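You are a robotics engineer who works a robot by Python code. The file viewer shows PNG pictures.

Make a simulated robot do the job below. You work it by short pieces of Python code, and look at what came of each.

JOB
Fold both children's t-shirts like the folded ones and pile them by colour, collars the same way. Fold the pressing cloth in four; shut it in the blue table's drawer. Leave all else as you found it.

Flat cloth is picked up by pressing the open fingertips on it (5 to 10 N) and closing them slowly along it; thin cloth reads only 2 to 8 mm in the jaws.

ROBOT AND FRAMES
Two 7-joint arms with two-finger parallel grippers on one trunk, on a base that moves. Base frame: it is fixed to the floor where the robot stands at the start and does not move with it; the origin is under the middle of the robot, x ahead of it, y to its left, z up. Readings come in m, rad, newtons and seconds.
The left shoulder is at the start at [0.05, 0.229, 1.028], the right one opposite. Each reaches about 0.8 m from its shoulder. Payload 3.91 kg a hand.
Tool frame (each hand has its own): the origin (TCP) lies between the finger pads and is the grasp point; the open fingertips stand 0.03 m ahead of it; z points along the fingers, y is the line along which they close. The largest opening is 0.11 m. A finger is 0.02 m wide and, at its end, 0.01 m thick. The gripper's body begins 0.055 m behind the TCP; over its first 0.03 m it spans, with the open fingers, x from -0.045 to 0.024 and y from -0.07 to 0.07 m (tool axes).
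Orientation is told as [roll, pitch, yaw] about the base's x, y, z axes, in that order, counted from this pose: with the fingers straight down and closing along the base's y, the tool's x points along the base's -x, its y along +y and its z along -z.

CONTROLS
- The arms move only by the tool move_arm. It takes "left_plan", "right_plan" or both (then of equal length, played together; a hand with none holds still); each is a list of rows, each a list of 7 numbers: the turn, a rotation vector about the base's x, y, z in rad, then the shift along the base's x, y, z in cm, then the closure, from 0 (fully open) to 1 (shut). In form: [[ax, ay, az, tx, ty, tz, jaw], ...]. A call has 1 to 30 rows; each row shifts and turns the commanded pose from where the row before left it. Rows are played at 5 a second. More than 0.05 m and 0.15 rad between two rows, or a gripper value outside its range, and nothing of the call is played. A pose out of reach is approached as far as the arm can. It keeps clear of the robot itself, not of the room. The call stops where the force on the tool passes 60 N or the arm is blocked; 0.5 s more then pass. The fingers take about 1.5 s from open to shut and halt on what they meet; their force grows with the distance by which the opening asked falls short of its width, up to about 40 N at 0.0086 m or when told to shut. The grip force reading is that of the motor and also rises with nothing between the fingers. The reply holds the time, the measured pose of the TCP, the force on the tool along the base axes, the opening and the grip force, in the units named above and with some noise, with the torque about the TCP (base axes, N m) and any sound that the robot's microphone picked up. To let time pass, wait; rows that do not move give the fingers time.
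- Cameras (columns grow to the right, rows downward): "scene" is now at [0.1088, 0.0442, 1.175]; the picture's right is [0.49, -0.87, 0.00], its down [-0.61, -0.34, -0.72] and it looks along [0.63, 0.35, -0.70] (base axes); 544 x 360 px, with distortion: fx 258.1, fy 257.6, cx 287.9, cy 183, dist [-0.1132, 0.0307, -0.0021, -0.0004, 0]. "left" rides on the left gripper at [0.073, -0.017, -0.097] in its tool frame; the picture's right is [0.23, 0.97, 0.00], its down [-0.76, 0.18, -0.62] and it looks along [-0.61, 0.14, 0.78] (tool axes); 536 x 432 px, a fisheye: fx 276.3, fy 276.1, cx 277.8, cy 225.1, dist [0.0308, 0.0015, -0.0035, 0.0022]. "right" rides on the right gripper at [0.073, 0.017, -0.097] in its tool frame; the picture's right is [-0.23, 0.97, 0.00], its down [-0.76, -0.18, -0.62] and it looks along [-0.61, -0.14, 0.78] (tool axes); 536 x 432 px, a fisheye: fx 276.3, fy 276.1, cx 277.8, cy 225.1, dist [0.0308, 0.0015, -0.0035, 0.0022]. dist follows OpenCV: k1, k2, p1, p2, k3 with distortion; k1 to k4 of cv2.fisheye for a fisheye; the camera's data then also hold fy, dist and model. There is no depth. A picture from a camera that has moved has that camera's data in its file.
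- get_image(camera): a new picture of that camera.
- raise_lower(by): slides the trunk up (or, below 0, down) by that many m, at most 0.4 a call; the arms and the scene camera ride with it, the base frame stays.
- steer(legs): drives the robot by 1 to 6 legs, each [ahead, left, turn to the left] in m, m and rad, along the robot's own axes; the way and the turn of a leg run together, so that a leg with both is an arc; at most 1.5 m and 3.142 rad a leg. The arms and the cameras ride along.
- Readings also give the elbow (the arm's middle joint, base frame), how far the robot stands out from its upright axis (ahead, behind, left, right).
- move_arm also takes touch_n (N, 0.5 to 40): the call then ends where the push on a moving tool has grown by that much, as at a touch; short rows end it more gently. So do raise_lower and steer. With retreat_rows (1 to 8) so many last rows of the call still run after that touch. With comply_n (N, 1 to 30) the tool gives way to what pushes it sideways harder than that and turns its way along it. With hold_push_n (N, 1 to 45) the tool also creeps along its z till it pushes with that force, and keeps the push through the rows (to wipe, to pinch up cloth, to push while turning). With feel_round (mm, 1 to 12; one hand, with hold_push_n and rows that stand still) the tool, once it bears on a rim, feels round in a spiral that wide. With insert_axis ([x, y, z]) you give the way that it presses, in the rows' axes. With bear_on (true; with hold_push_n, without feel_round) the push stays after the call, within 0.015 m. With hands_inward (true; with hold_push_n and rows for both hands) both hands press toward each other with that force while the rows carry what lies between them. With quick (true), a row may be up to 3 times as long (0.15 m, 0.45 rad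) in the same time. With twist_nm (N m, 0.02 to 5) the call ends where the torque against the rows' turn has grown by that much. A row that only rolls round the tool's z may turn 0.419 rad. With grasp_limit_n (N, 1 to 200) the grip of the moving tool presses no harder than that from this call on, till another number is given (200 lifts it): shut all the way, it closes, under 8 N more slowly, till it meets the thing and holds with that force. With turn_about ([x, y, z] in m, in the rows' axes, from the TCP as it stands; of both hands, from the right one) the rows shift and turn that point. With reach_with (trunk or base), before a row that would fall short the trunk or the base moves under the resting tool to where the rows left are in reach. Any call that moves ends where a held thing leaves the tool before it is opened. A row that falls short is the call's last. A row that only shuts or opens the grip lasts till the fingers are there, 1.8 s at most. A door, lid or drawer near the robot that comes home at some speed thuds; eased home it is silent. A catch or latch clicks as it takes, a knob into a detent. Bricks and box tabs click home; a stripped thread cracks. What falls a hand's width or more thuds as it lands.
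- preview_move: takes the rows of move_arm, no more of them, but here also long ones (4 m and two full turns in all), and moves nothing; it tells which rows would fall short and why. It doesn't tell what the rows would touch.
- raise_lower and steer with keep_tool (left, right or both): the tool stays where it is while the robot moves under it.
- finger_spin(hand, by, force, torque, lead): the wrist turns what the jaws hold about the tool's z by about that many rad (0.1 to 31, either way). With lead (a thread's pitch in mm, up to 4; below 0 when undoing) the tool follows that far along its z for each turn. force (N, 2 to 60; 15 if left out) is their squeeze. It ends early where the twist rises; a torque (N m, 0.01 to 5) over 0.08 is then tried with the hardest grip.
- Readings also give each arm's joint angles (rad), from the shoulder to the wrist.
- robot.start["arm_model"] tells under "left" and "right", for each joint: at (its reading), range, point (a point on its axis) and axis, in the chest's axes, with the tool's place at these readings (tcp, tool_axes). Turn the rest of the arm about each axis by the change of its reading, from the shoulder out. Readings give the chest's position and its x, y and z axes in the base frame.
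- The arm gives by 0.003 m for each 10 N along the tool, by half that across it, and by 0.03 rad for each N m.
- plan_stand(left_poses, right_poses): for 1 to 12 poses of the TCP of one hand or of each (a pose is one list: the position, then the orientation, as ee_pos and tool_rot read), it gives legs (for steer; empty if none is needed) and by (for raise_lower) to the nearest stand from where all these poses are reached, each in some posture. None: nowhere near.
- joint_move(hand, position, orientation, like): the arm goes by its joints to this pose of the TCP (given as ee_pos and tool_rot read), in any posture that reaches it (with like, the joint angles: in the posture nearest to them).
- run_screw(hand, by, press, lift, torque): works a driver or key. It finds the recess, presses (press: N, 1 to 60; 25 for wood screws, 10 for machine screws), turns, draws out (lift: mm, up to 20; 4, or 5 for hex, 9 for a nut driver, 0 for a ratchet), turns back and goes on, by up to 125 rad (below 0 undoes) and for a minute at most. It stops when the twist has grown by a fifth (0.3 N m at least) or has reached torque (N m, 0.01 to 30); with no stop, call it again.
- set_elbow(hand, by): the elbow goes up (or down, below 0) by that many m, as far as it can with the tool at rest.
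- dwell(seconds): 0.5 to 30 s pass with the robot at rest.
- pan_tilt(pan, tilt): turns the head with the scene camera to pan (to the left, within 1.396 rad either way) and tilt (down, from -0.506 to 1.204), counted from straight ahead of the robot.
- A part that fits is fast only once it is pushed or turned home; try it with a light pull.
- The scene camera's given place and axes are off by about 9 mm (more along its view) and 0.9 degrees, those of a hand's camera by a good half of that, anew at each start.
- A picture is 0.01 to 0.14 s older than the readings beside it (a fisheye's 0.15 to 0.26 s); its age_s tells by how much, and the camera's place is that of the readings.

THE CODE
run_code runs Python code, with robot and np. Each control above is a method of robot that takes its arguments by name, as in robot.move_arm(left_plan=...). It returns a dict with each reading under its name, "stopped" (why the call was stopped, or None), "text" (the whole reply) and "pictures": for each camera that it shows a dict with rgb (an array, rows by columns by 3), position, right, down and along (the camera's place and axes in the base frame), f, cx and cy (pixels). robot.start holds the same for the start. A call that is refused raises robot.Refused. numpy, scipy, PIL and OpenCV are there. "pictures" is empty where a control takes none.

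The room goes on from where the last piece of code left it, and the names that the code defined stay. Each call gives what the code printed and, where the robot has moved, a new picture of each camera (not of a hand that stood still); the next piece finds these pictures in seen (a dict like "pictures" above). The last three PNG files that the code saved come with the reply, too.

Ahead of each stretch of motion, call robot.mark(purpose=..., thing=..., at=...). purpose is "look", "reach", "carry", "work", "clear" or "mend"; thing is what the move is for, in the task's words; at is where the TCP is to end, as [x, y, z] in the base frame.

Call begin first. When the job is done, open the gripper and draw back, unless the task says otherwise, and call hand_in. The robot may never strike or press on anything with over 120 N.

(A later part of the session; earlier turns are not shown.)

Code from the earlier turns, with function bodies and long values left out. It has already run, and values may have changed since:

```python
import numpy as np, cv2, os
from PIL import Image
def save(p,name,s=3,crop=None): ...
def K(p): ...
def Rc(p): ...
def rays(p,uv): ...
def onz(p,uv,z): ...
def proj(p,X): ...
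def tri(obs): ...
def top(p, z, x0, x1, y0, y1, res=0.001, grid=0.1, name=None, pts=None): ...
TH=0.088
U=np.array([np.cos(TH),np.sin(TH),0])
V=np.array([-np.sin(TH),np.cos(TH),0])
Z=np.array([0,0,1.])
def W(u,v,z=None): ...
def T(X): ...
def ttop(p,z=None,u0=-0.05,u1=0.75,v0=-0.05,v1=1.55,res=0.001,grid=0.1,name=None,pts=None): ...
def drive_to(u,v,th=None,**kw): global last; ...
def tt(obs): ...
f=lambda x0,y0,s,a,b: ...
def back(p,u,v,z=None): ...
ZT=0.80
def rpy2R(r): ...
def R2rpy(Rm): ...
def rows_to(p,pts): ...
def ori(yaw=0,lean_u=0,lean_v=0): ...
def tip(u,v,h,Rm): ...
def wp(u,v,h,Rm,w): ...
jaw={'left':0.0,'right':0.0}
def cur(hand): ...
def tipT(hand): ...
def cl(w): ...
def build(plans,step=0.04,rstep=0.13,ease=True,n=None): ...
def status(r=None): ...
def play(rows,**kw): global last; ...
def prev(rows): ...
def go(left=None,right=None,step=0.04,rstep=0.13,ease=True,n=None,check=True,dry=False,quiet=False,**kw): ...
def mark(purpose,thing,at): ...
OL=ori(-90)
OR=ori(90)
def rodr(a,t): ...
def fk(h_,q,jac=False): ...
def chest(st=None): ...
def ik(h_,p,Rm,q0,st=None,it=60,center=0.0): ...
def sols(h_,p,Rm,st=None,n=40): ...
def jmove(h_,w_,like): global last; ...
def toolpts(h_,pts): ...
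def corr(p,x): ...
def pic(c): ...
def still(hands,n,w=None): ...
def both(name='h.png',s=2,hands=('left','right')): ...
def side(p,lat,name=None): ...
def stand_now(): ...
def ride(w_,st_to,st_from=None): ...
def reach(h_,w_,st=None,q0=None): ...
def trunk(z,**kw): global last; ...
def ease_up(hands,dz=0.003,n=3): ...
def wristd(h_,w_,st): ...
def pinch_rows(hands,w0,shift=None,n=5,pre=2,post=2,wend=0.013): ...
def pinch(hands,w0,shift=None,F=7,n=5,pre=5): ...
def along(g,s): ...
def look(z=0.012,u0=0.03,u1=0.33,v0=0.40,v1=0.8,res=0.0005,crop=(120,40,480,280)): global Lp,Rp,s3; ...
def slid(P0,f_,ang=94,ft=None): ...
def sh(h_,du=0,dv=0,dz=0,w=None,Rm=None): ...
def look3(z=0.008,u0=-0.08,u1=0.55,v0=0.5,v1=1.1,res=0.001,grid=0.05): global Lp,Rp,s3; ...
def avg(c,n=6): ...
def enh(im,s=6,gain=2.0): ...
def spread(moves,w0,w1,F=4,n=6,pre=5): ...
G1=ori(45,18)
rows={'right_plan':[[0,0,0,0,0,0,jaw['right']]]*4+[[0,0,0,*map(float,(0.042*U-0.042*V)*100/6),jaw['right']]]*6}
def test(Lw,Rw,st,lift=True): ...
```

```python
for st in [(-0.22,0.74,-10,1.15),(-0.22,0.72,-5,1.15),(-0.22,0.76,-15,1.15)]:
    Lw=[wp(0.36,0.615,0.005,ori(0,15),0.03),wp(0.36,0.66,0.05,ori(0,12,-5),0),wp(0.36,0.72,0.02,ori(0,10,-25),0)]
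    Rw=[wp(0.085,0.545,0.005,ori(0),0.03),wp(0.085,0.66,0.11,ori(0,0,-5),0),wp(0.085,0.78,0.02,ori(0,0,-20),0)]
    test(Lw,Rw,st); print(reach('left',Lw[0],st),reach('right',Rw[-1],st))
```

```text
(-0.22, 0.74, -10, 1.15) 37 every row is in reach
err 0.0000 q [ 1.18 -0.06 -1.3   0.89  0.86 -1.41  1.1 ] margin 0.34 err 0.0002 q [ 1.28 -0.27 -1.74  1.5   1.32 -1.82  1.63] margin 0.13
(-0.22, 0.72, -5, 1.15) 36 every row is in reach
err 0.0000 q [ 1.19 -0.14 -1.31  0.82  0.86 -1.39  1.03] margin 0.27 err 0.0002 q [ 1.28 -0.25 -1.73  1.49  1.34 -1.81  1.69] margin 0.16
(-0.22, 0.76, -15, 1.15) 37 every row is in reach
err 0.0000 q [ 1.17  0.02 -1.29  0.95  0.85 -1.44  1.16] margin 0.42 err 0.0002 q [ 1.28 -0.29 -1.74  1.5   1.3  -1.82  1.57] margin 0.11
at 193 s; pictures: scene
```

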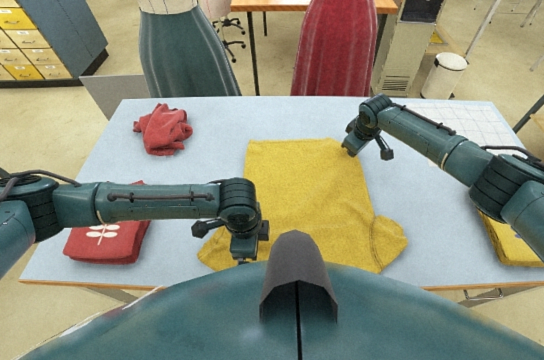

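```python
G1=ori(45,10,10);OP=0.032
mark('mend','free the tucked hem corner of the yellow t-shirt',tip(0.375,0.632,0.005,G1))
go(right=[wp(0.382,0.626,0.024,G1,OP),wp(0.378,0.634,0.016,G1,OP)],quiet=True)
pinch(['right'],OP,None,F=6,pre=6)
go(right=[wp(0.376,0.636,0.03,G1,0),wp(0.365,0.645,0.105,G1,0)],step=0.025)
s3=avg('scene');Image.fromarray(enh(s3['rgb'][80:220,270:430],7,1.5)).save('s.png');both(hands=('right',))
```

```text
t 202.5 stopped: None base [-0.2458  0.8017] 0.2 chest z 1.25
  left tip [0.0819 0.8932 0.0051] w 0.1094 gf 0.0 F [0.9, -1.1, 3.6] q [0.949, 0.553, -1.628, 1.894, 0.942, -1.391, -0.168]
  right tip [0.3807 0.6376 0.0055] w 0.0046 gf 7.2 F [-1.4, 0.1, 6.7] q [1.023, 0.264, -1.121, 0.675, 1.126, -1.107, -0.457]
  * left_mean force [0.64, -0.94, 3.94]
  * right_mean force [-0.96, 0.16, 5.24]
  * right joints allow a turn about the tool's z of [3.491, -2.443]
t 204.9 stopped: None base [-0.2458  0.8017] 0.2 chest z 1.25
  left tip [0.082  0.8932 0.005 ] w 0.1096 gf 0.4 F [0.2, -0.8, 4.1] q [0.949, 0.553, -1.628, 1.895, 0.942, -1.391, -0.168]
  right tip [0.3641 0.6445 0.1014] w 0.0044 gf 6.3 F [-0.2, 0.3, -0.4] q [1.075, 0.433, -1.082, 1.093, 1.115, -1.339, -0.236]
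  * right joints allow a turn about the tool's z of [4.014, -2.793]
at 205 s; pictures: scene, right, s.png, h.png
```

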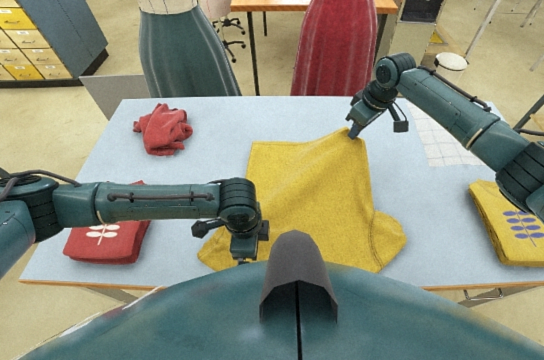

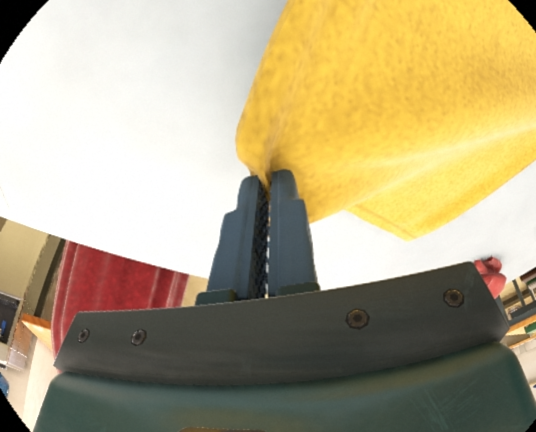

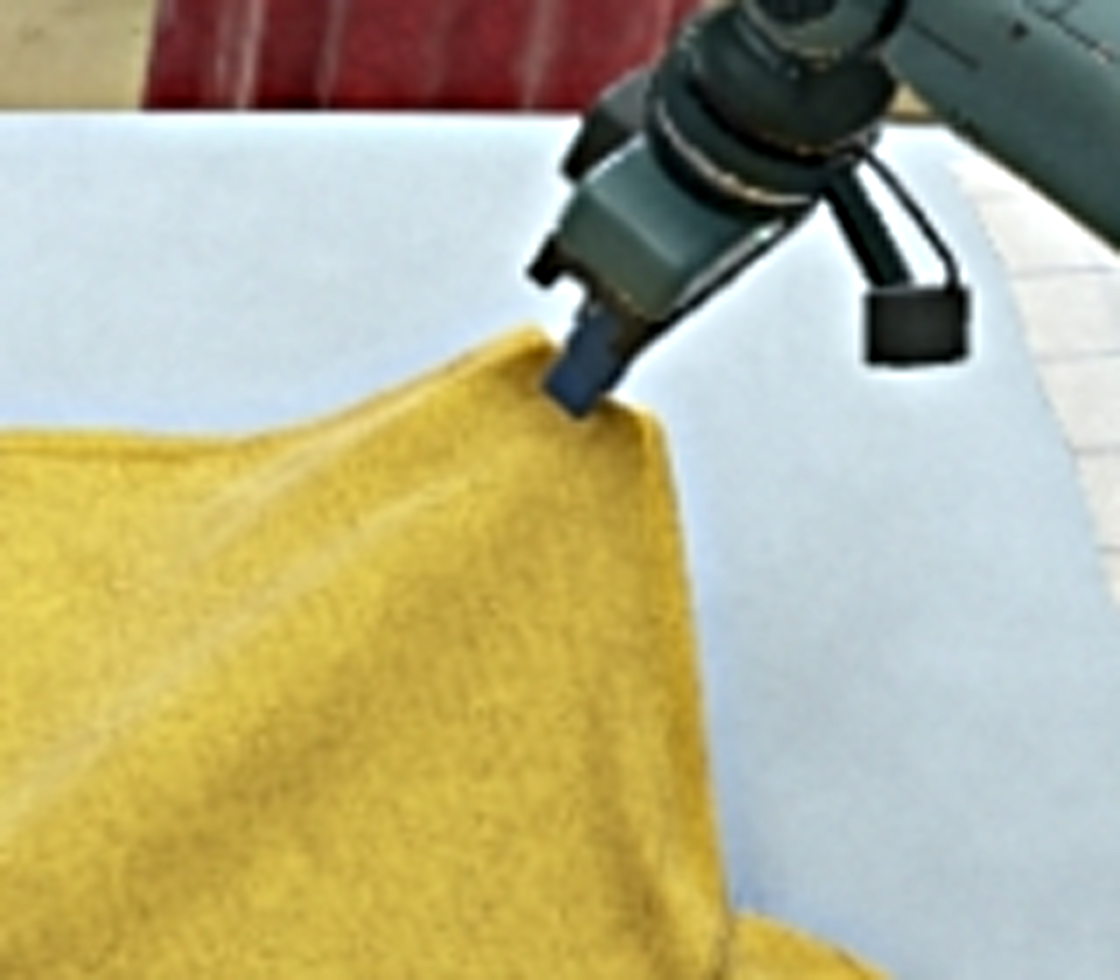

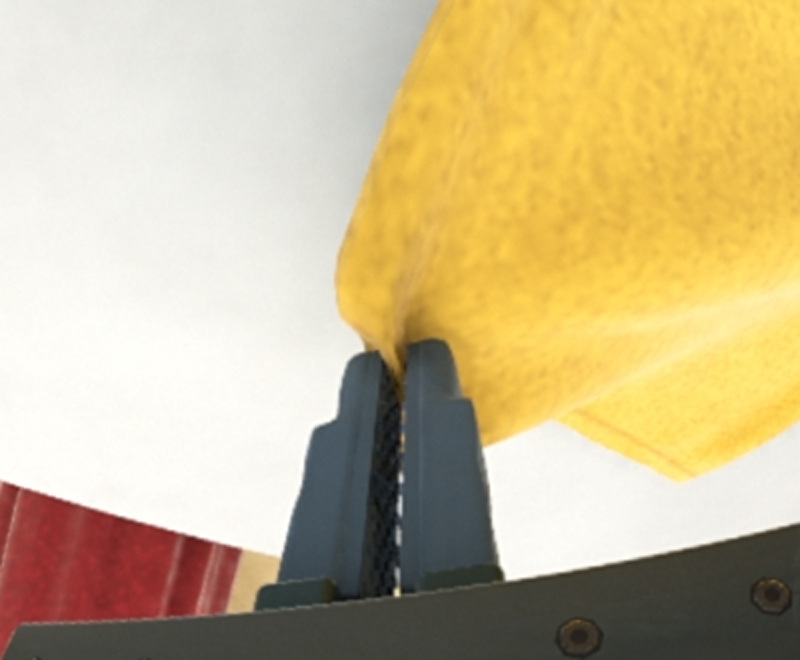

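```python
go(right=[wp(0.34,0.68,0.085,ori(45,18,0),0),wp(0.315,0.715,0.03,ori(45,28,-12),0)],step=0.022)
s3=avg('scene');Image.fromarray(enh(s3['rgb'][80:220,250:410],7,1.5)).save('s.png');both(hands=('right',))
```

```text
t 206.9 stopped: None base [-0.2458  0.8017] 0.2 chest z 1.2497
  left tip [0.082  0.8933 0.005 ] w 0.1096 gf 0.3 F [0.0, -1.1, 4.4] q [0.951, 0.553, -1.628, 1.895, 0.944, -1.393, -0.166]
  right tip [0.3159 0.7154 0.0303] w 0.0043 gf 5.7 F [-0.3, -0.4, 0.2] q [0.963, 0.272, -1.415, 1.318, 0.469, -1.379, 0.367]
  * right joints allow a turn about the tool's z of [3.316, -3.84]
at 207 s; pictures: scene, right, s.png, h.png
```

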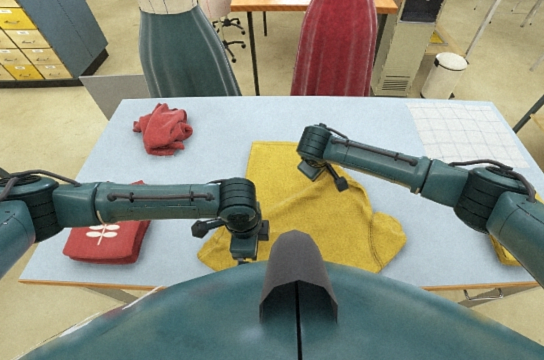

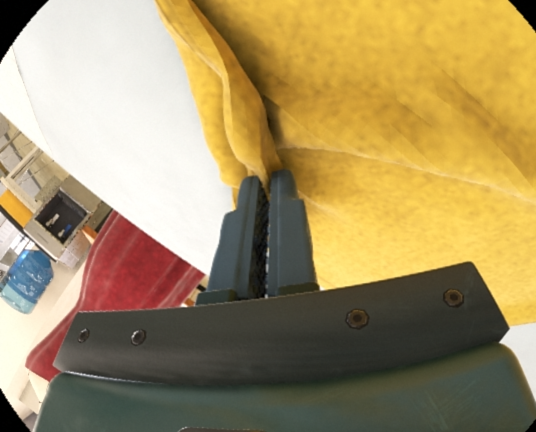

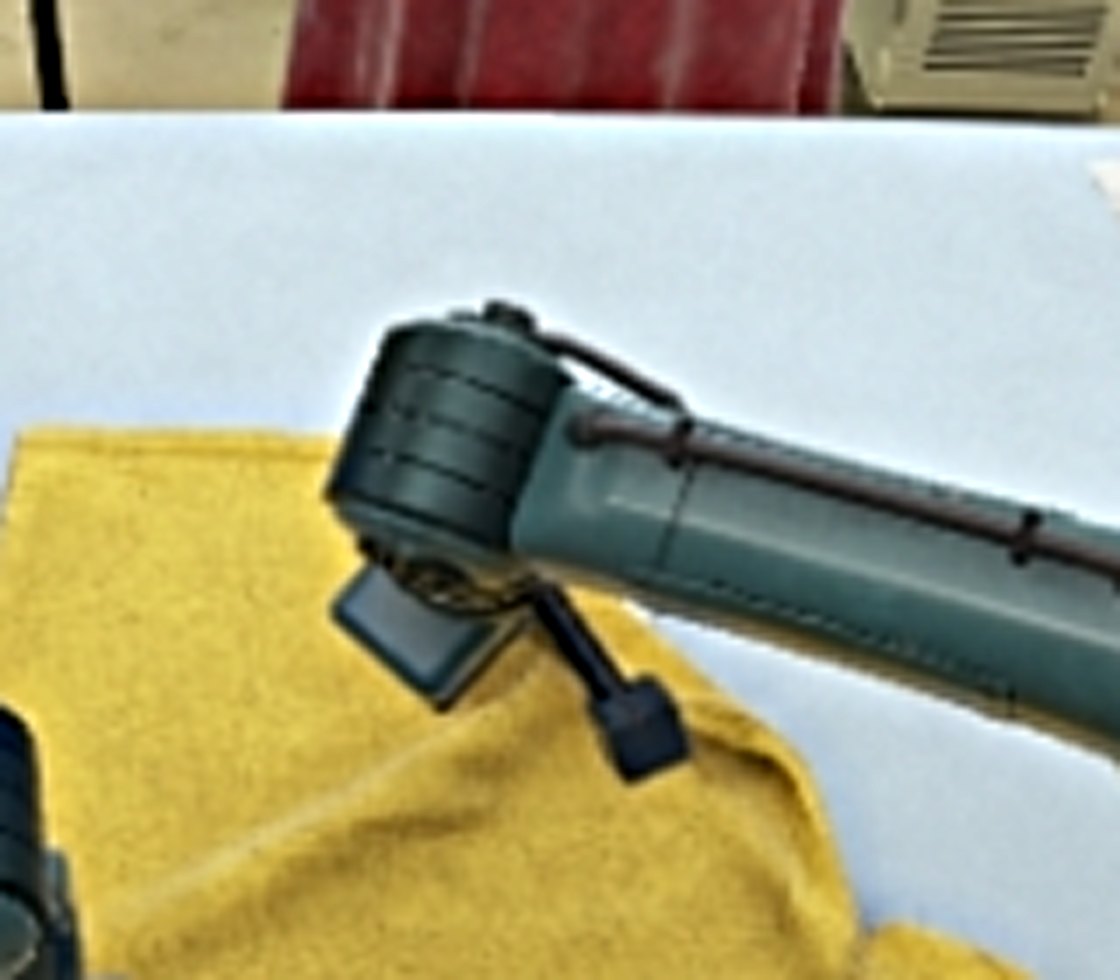

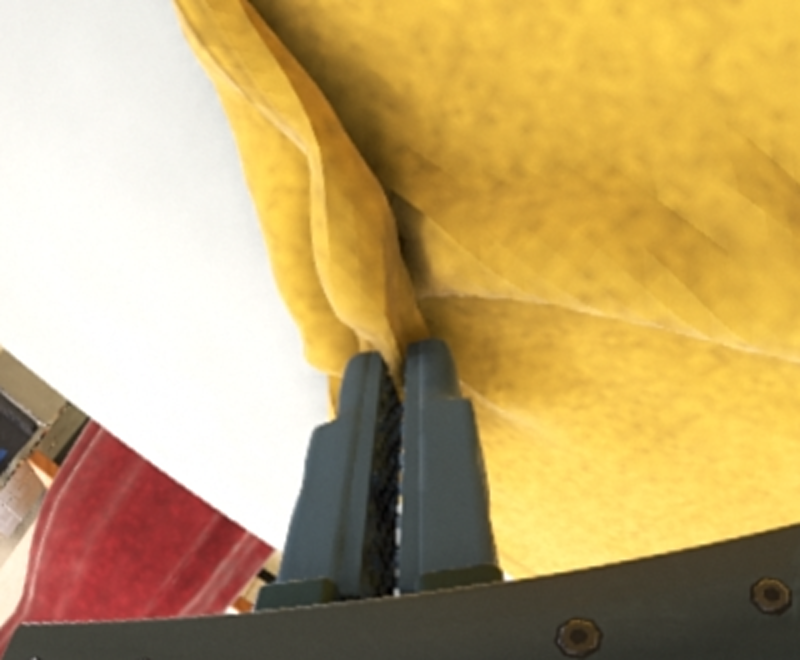

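```python
mark('reach','yellow t-shirt, right sleeve and hem corner',tip(0.09,0.54,0.08,ori(0)))
SR=(-0.22,0.77,-10,1.15)
hl=ride(wp(0.33,0.80,0.10,ori(0,12),0.03),SR);hr=ride(wp(0.09,0.53,0.08,ori(0),0.03),SR)
go(right=[wp(0.315,0.715,0.03,ori(45,24,-8),0.04)],quiet=True,n=3)
go(left=[sh('left',0,0,0.05),hl],right=[wp(0.31,0.71,0.09,ori(45,18,0),0.04),hr],quiet=True)
drive_to(SR[0],SR[1],TH+np.radians(SR[2]));trunk(SR[3]);status()
look3(v0=0.45,v1=1.1);s3=avg('scene');Image.fromarray(enh(s3['rgb'][80:260,190:430],6,1.5)).save('s.png')
```

```text
[0.028450513886336168, -0.029416690113112952, -0.17753292519943295] None [-0.2271  0.7692  0.    ] -0.09
t 215.0 stopped: None base [-0.227   0.7691] -10.2 chest z 1.1504
  left tip [0.3299 0.7949 0.0988] w 0.03 gf 0.1 F [0.0, -0.5, -0.2] q [1.192, 0.452, -1.147, 1.552, 1.028, -1.719, 1.121]
  right tip [0.0879 0.5266 0.0806] w 0.0314 gf 0.1 F [0.0, -0.5, 0.1] q [0.986, 0.871, -1.098, 2.224, 1.274, -1.796, 1.065]
at 215 s; pictures: scene, right, left, t.png, s.png
```

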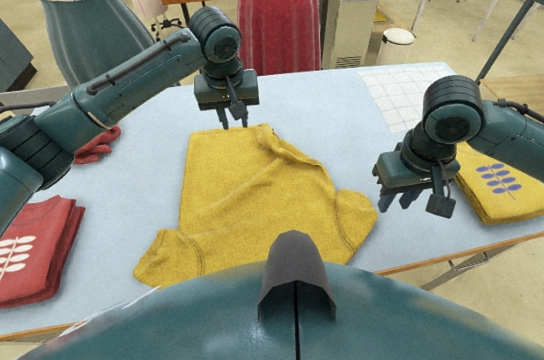

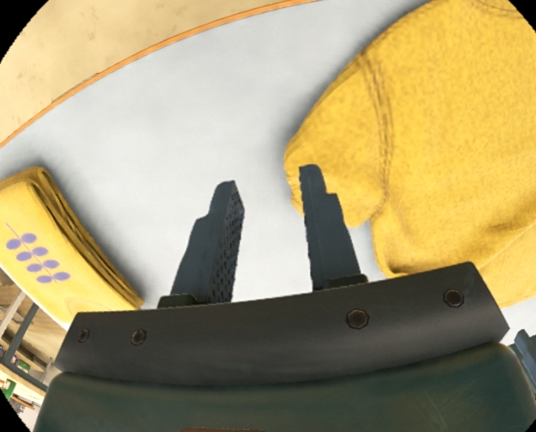

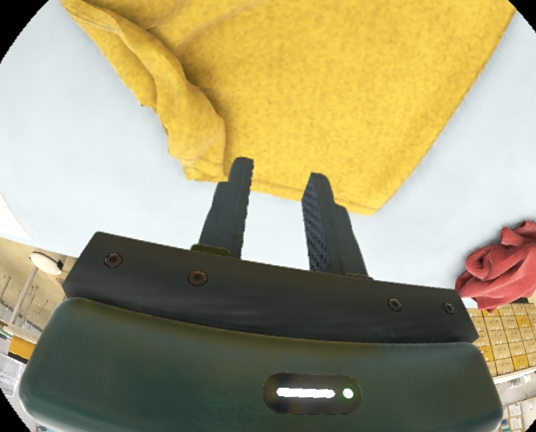

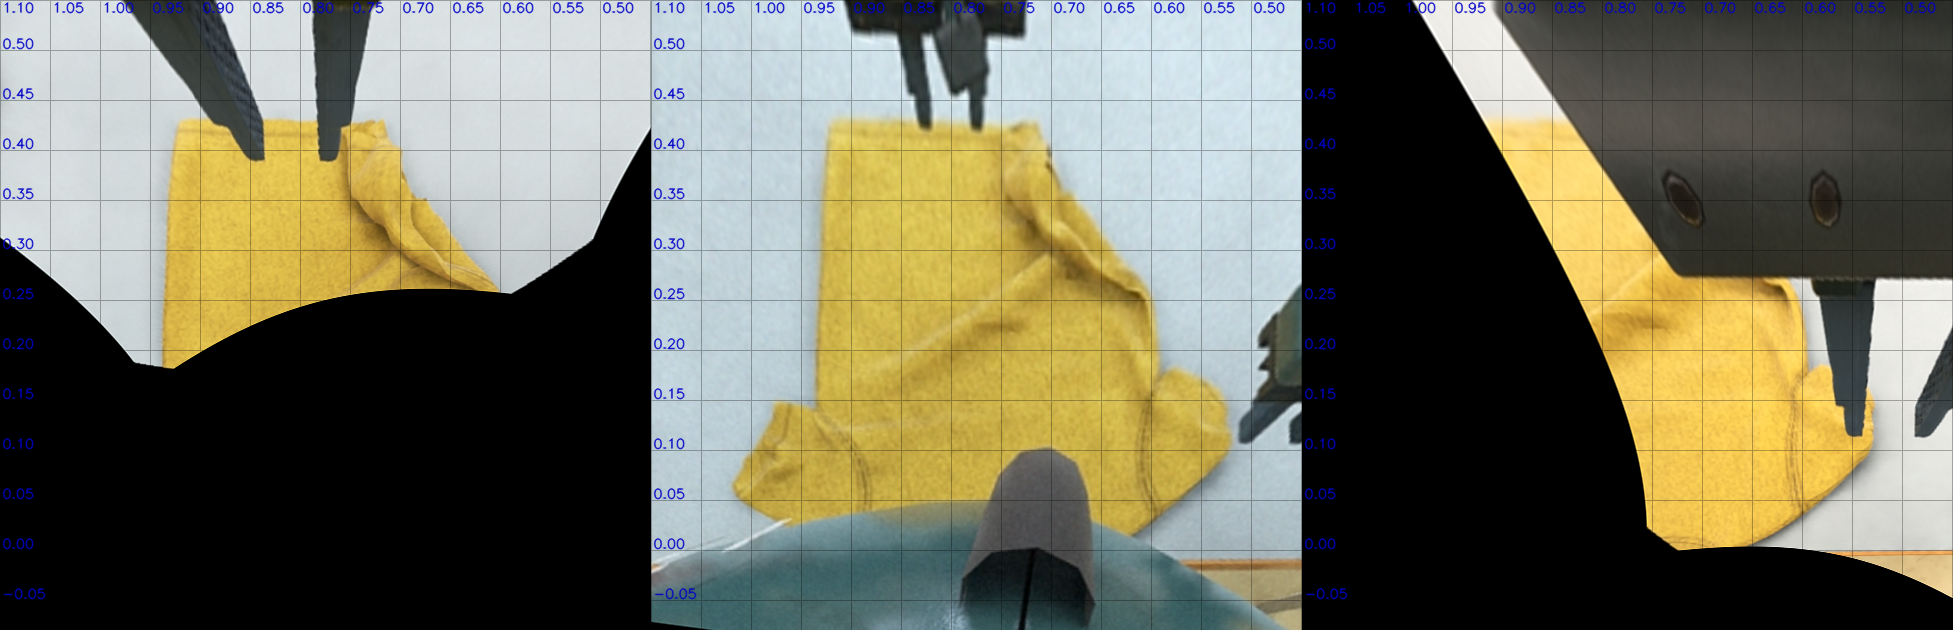

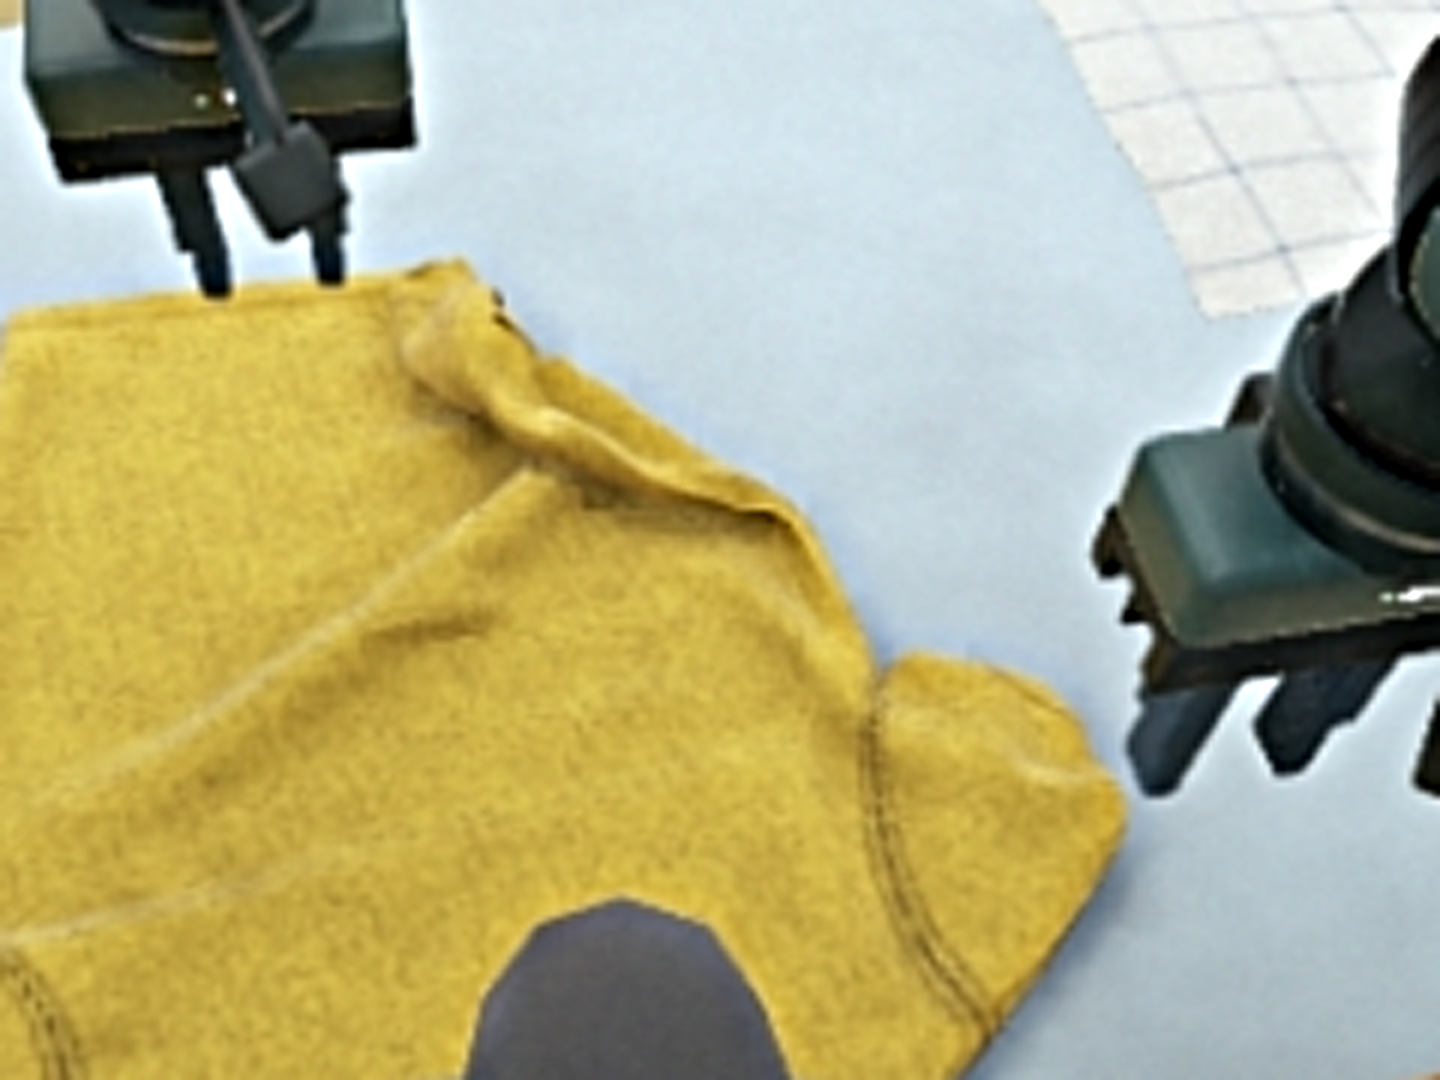

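```python
Lp=avg('left');Image.fromarray(enh(Lp['rgb'][0:210,55:265],6,1.6)).save('l.png')
im=ttop(Lp,ZT+0.012,0.24,0.46,0.58,0.82,res=0.00025,grid=0.02,name='t.png');
```

```text
at 215 s; pictures: l.png, t.png
```

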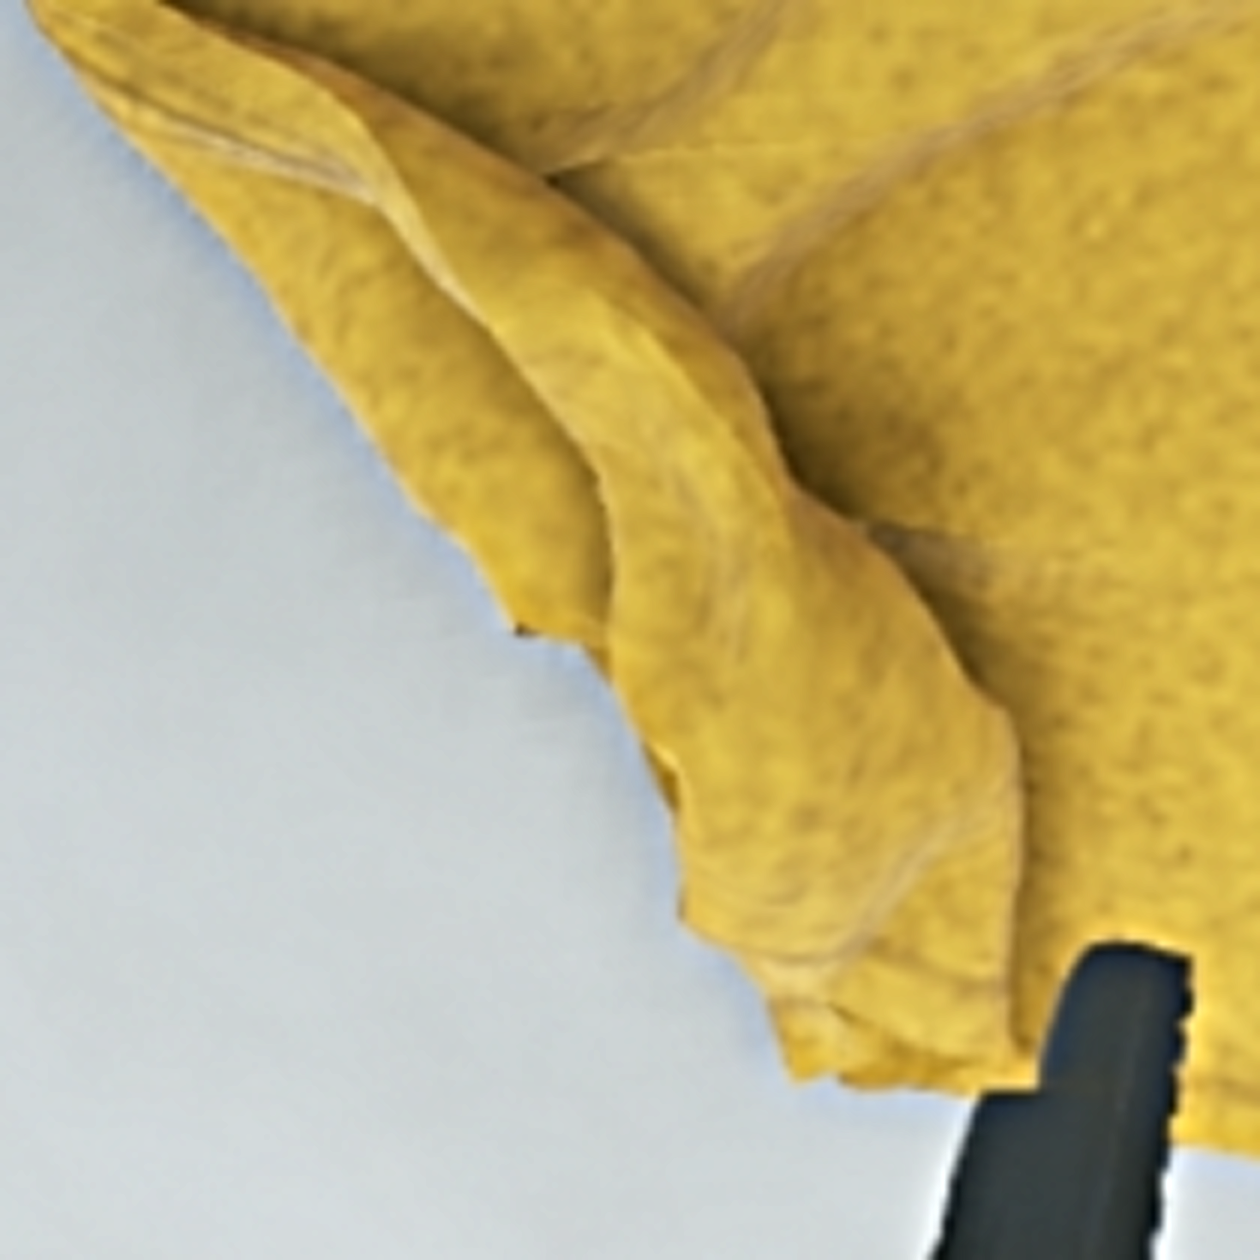

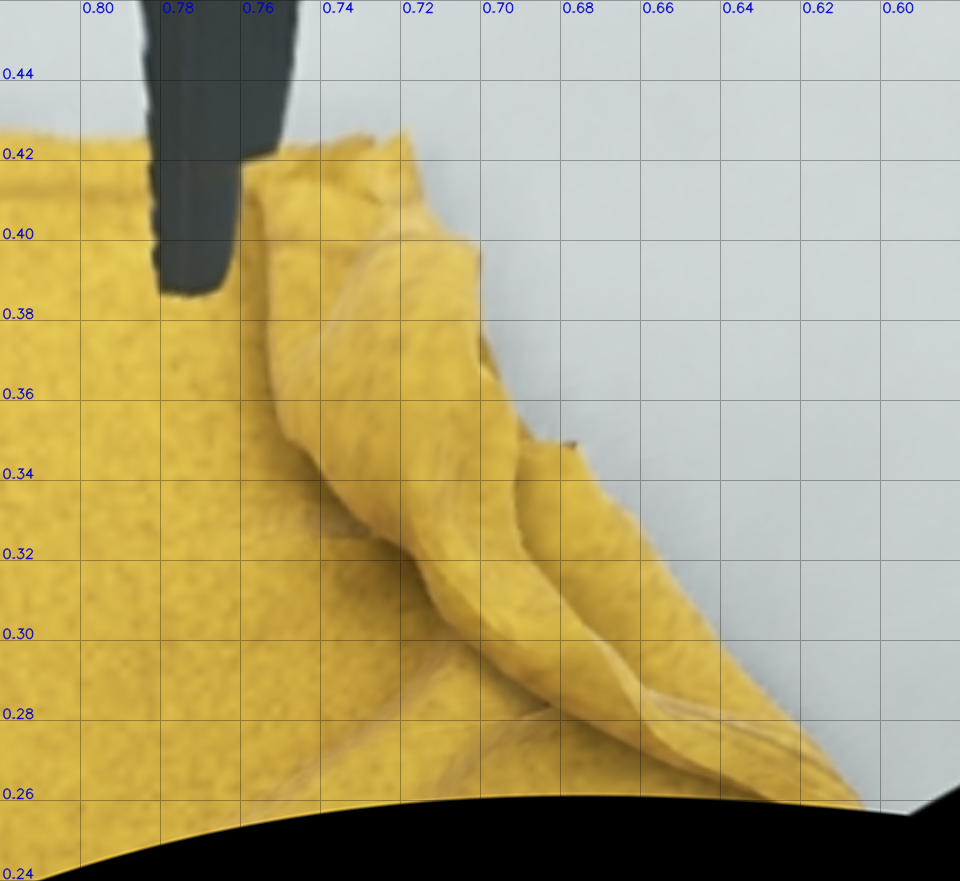

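```python
OP=0.028; GL=ori(0,12);GR=ori(0)
mark('reach','yellow t-shirt, right sleeve and hem corner',tip(0.108,0.552,0.005,GR))
go(left=[wp(0.372,0.722,0.06,GL,OP),wp(0.376,0.718,0.02,GL,OP)],right=[wp(0.106,0.55,0.05,GR,OP),wp(0.108,0.552,0.014,GR,OP)],quiet=True)
mark('work','pinch the yellow t-shirt',tip(0.108,0.552,0.005,GR))
pinch(['left','right'],OP,None,F=5,pre=6,n=4)
both()
go(left=[wp(0.378,0.715,0.03,GL,0),wp(0.395,0.67,0.085,ori(0,20,-8),0),wp(0.415,0.62,0.06,ori(0,28,-16),0)],step=0.022)
s3=avg('scene');Image.fromarray(enh(s3['rgb'][60:260,130:430],5,1.5)).save('s.png');save(pic('left'),'l.png',2)
```

```text
t 224.4 stopped: None base [-0.227   0.7691] -10.2 chest z 1.1505
  left tip [0.3787 0.7184 0.0099] w 0.005 gf 7.2 F [0.4, 0.5, 5.0] q [1.154, 0.127, -1.216, 1.002, 0.895, -1.463, 0.979]
  right tip [0.1077 0.5524 0.005 ] w 0.0054 gf 10.5 F [0.1, 0.3, 4.8] q [0.88, 0.761, -1.21, 2.068, 1.08, -1.663, 1.016]
  * left_mean force [0.29, 0.6, 4.23]
  * right_mean force [0.02, 0.17, 4.29]
  * left joints allow a turn about the tool's z of [4.014, -2.443]
  * right joints allow a turn about the tool's z of [2.269, -4.189]
t 226.4 stopped: None base [-0.227   0.7691] -10.2 chest z 1.1504
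  left tip [0.4147 0.6201 0.0561] w 0.0028 gf 39.7 F [-0.6, -0.4, -0.8] q [1.152, 0.026, -1.169, 0.998, 0.709, -1.162, 1.098]
  right tip [0.1079 0.5525 0.0048] w 0.0054 gf 10.3 F [-0.5, 0.3, 6.6] q [0.88, 0.761, -1.21, 2.068, 1.079, -1.663, 1.016]
  * left joints allow a turn about the tool's z of [4.363, -2.269]
at 227 s; pictures: scene, right, left, h.png, s.png, l.png
```

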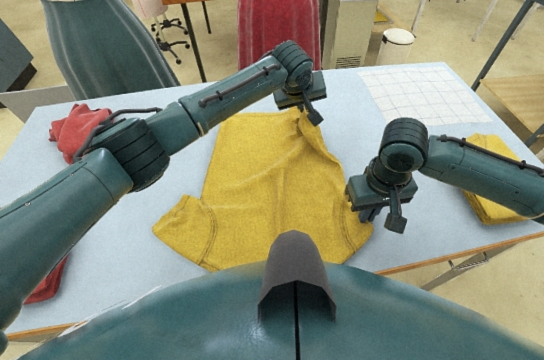

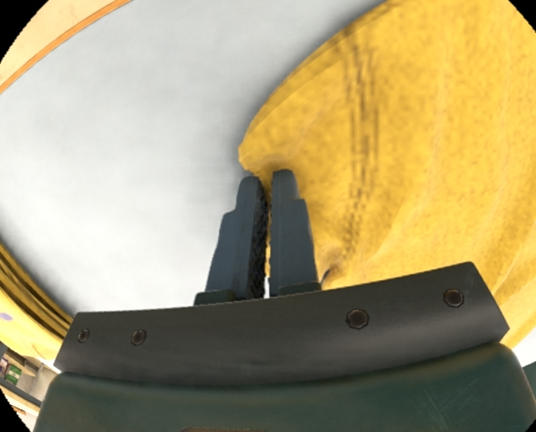

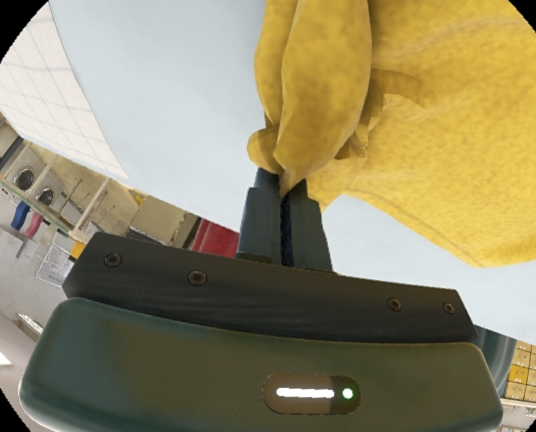

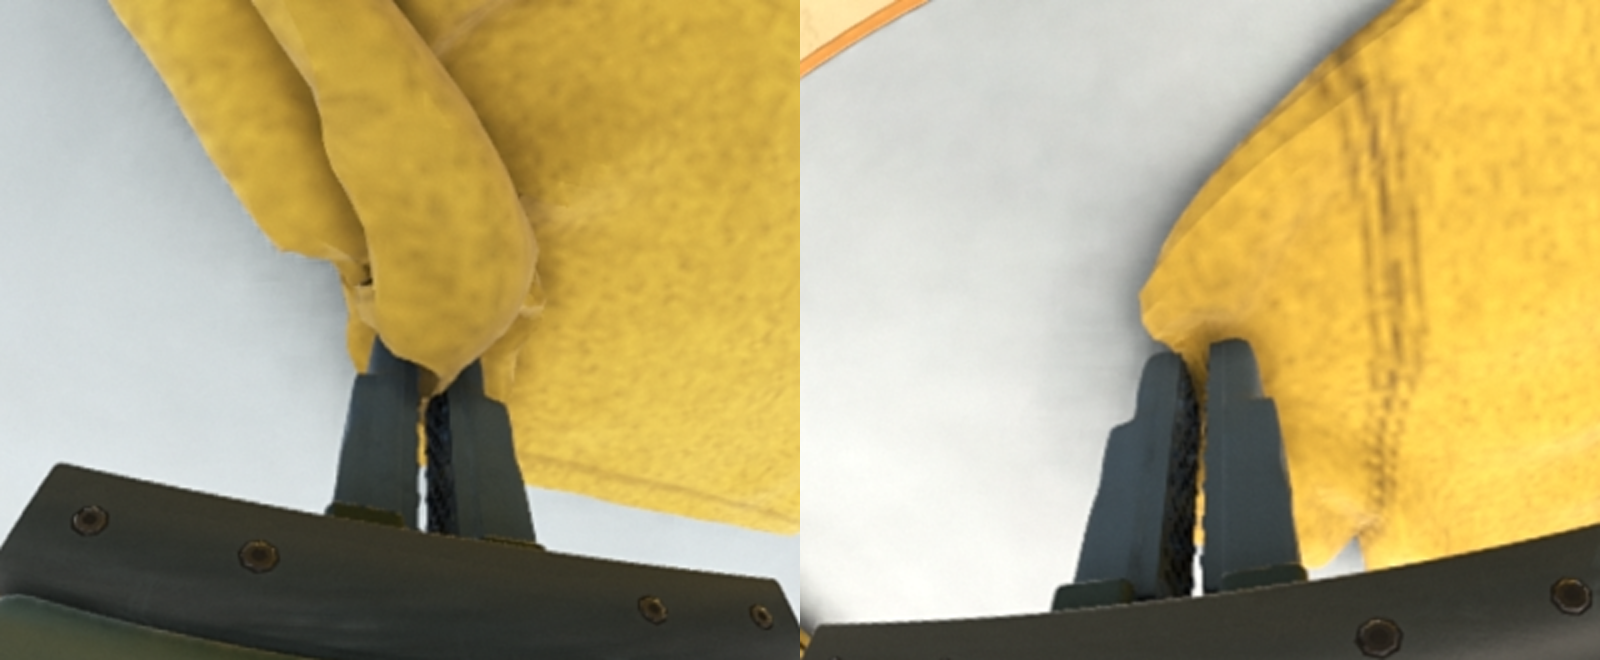

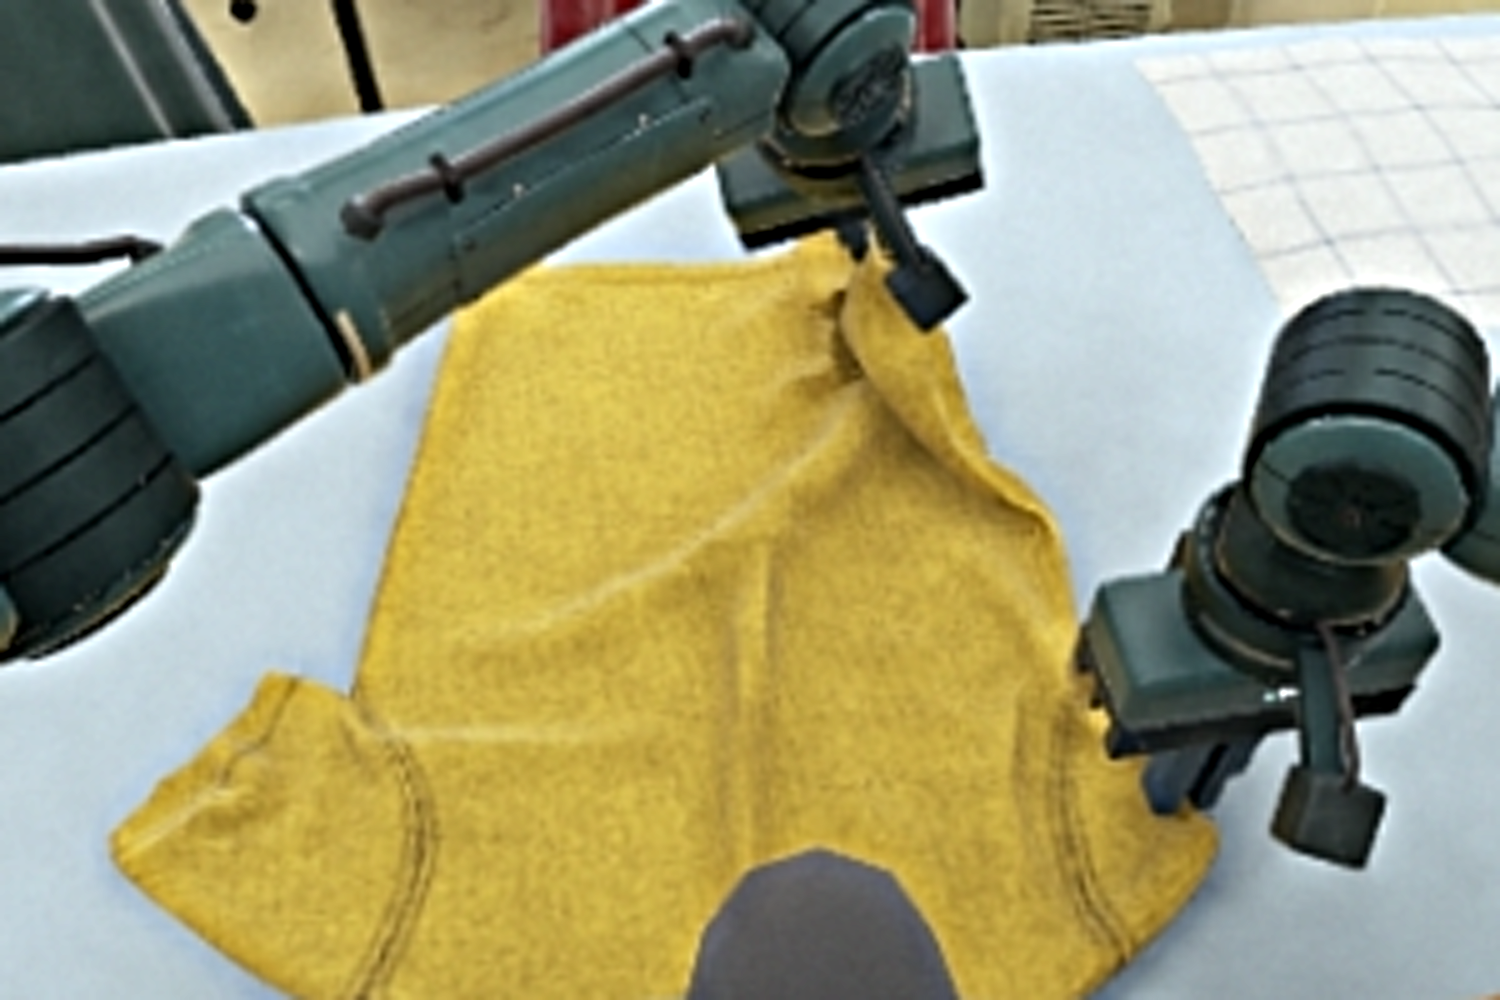

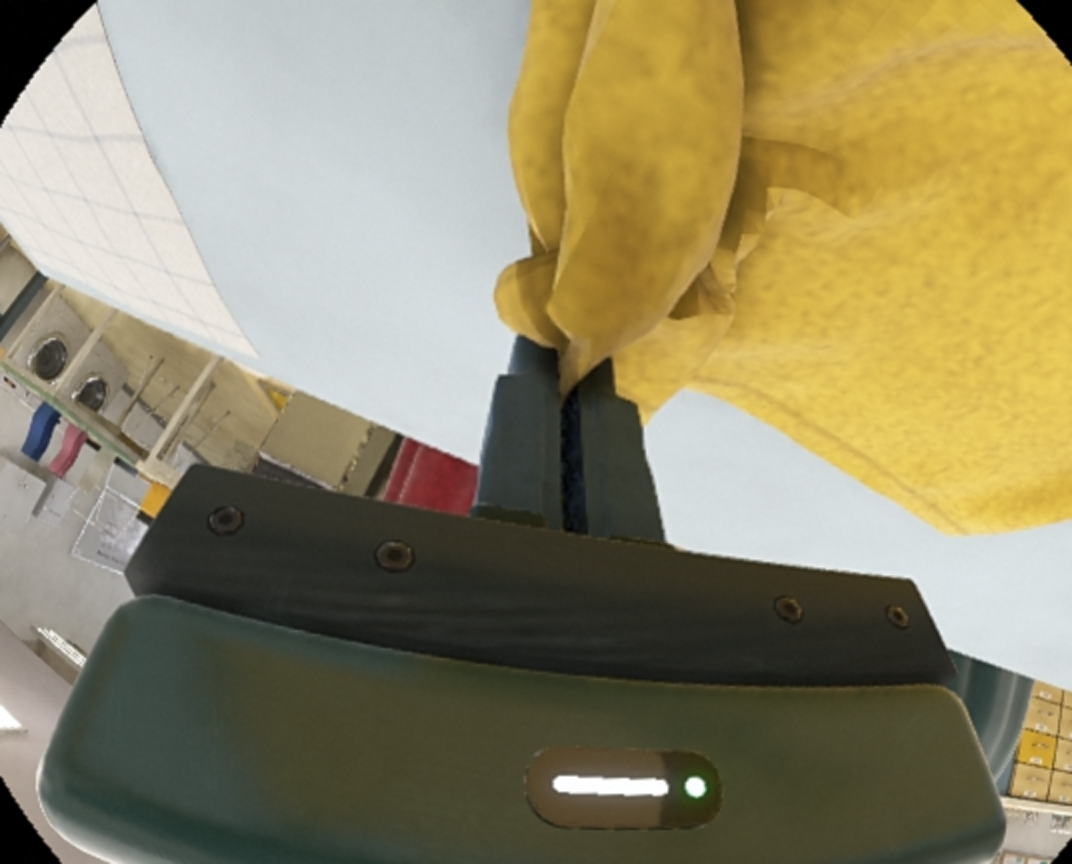

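```python
mark('mend','unroll the hem corner of the yellow t-shirt',tip(0.40,0.58,0.08,ori(45,15)))
go(left=[wp(0.405,0.635,0.025,ori(0,26,-12),0),wp(0.405,0.635,0.025,ori(0,26,-12),0.04)],right=[sh('right',0,0,0.002,0.03),sh('right',0,0,0.012,0.03)],quiet=True,step=0.02)
go(left=[wp(0.40,0.645,0.07,ori(0,24,-8),0.04),wp(0.34,0.79,0.05,ori(0,5),0.06),wp(0.33,0.80,0.015,ori(0,0),0.06)],right=[sh('right',0,0,0.07,0.03),wp(0.25,0.53,0.11,ori(15,8),0.03),wp(0.34,0.57,0.11,ori(20,16,8),0.03)])
s3=avg('scene');Image.fromarray(enh(s3['rgb'][60:260,130:430],5,1.5)).save('s.png');Rp=avg('right');save(Rp,'r.png',3);Lp=avg('left');save(Lp,'l.png',2)
```

```text
t 231.9 stopped: None base [-0.227   0.7691] -10.2 chest z 1.1513
  left tip [0.3298 0.8004 0.0153] w 0.0602 gf 0.1 F [0.3, -0.4, -0.2] q [1.065, 0.363, -1.1, 1.272, 1.038, -1.672, 0.946]
  right tip [0.34   0.5699 0.1105] w 0.0299 gf 0.0 F [0.2, -0.5, 0.2] q [1.25, 0.443, -1.159, 1.375, 1.171, -1.466, 0.305]
  * left joints allow a turn about the tool's z of [4.014, -2.793]
  * right joints allow a turn about the tool's z of [3.491, -3.316]
at 232 s; pictures: scene, right, left, s.png, r.png, l.png
```

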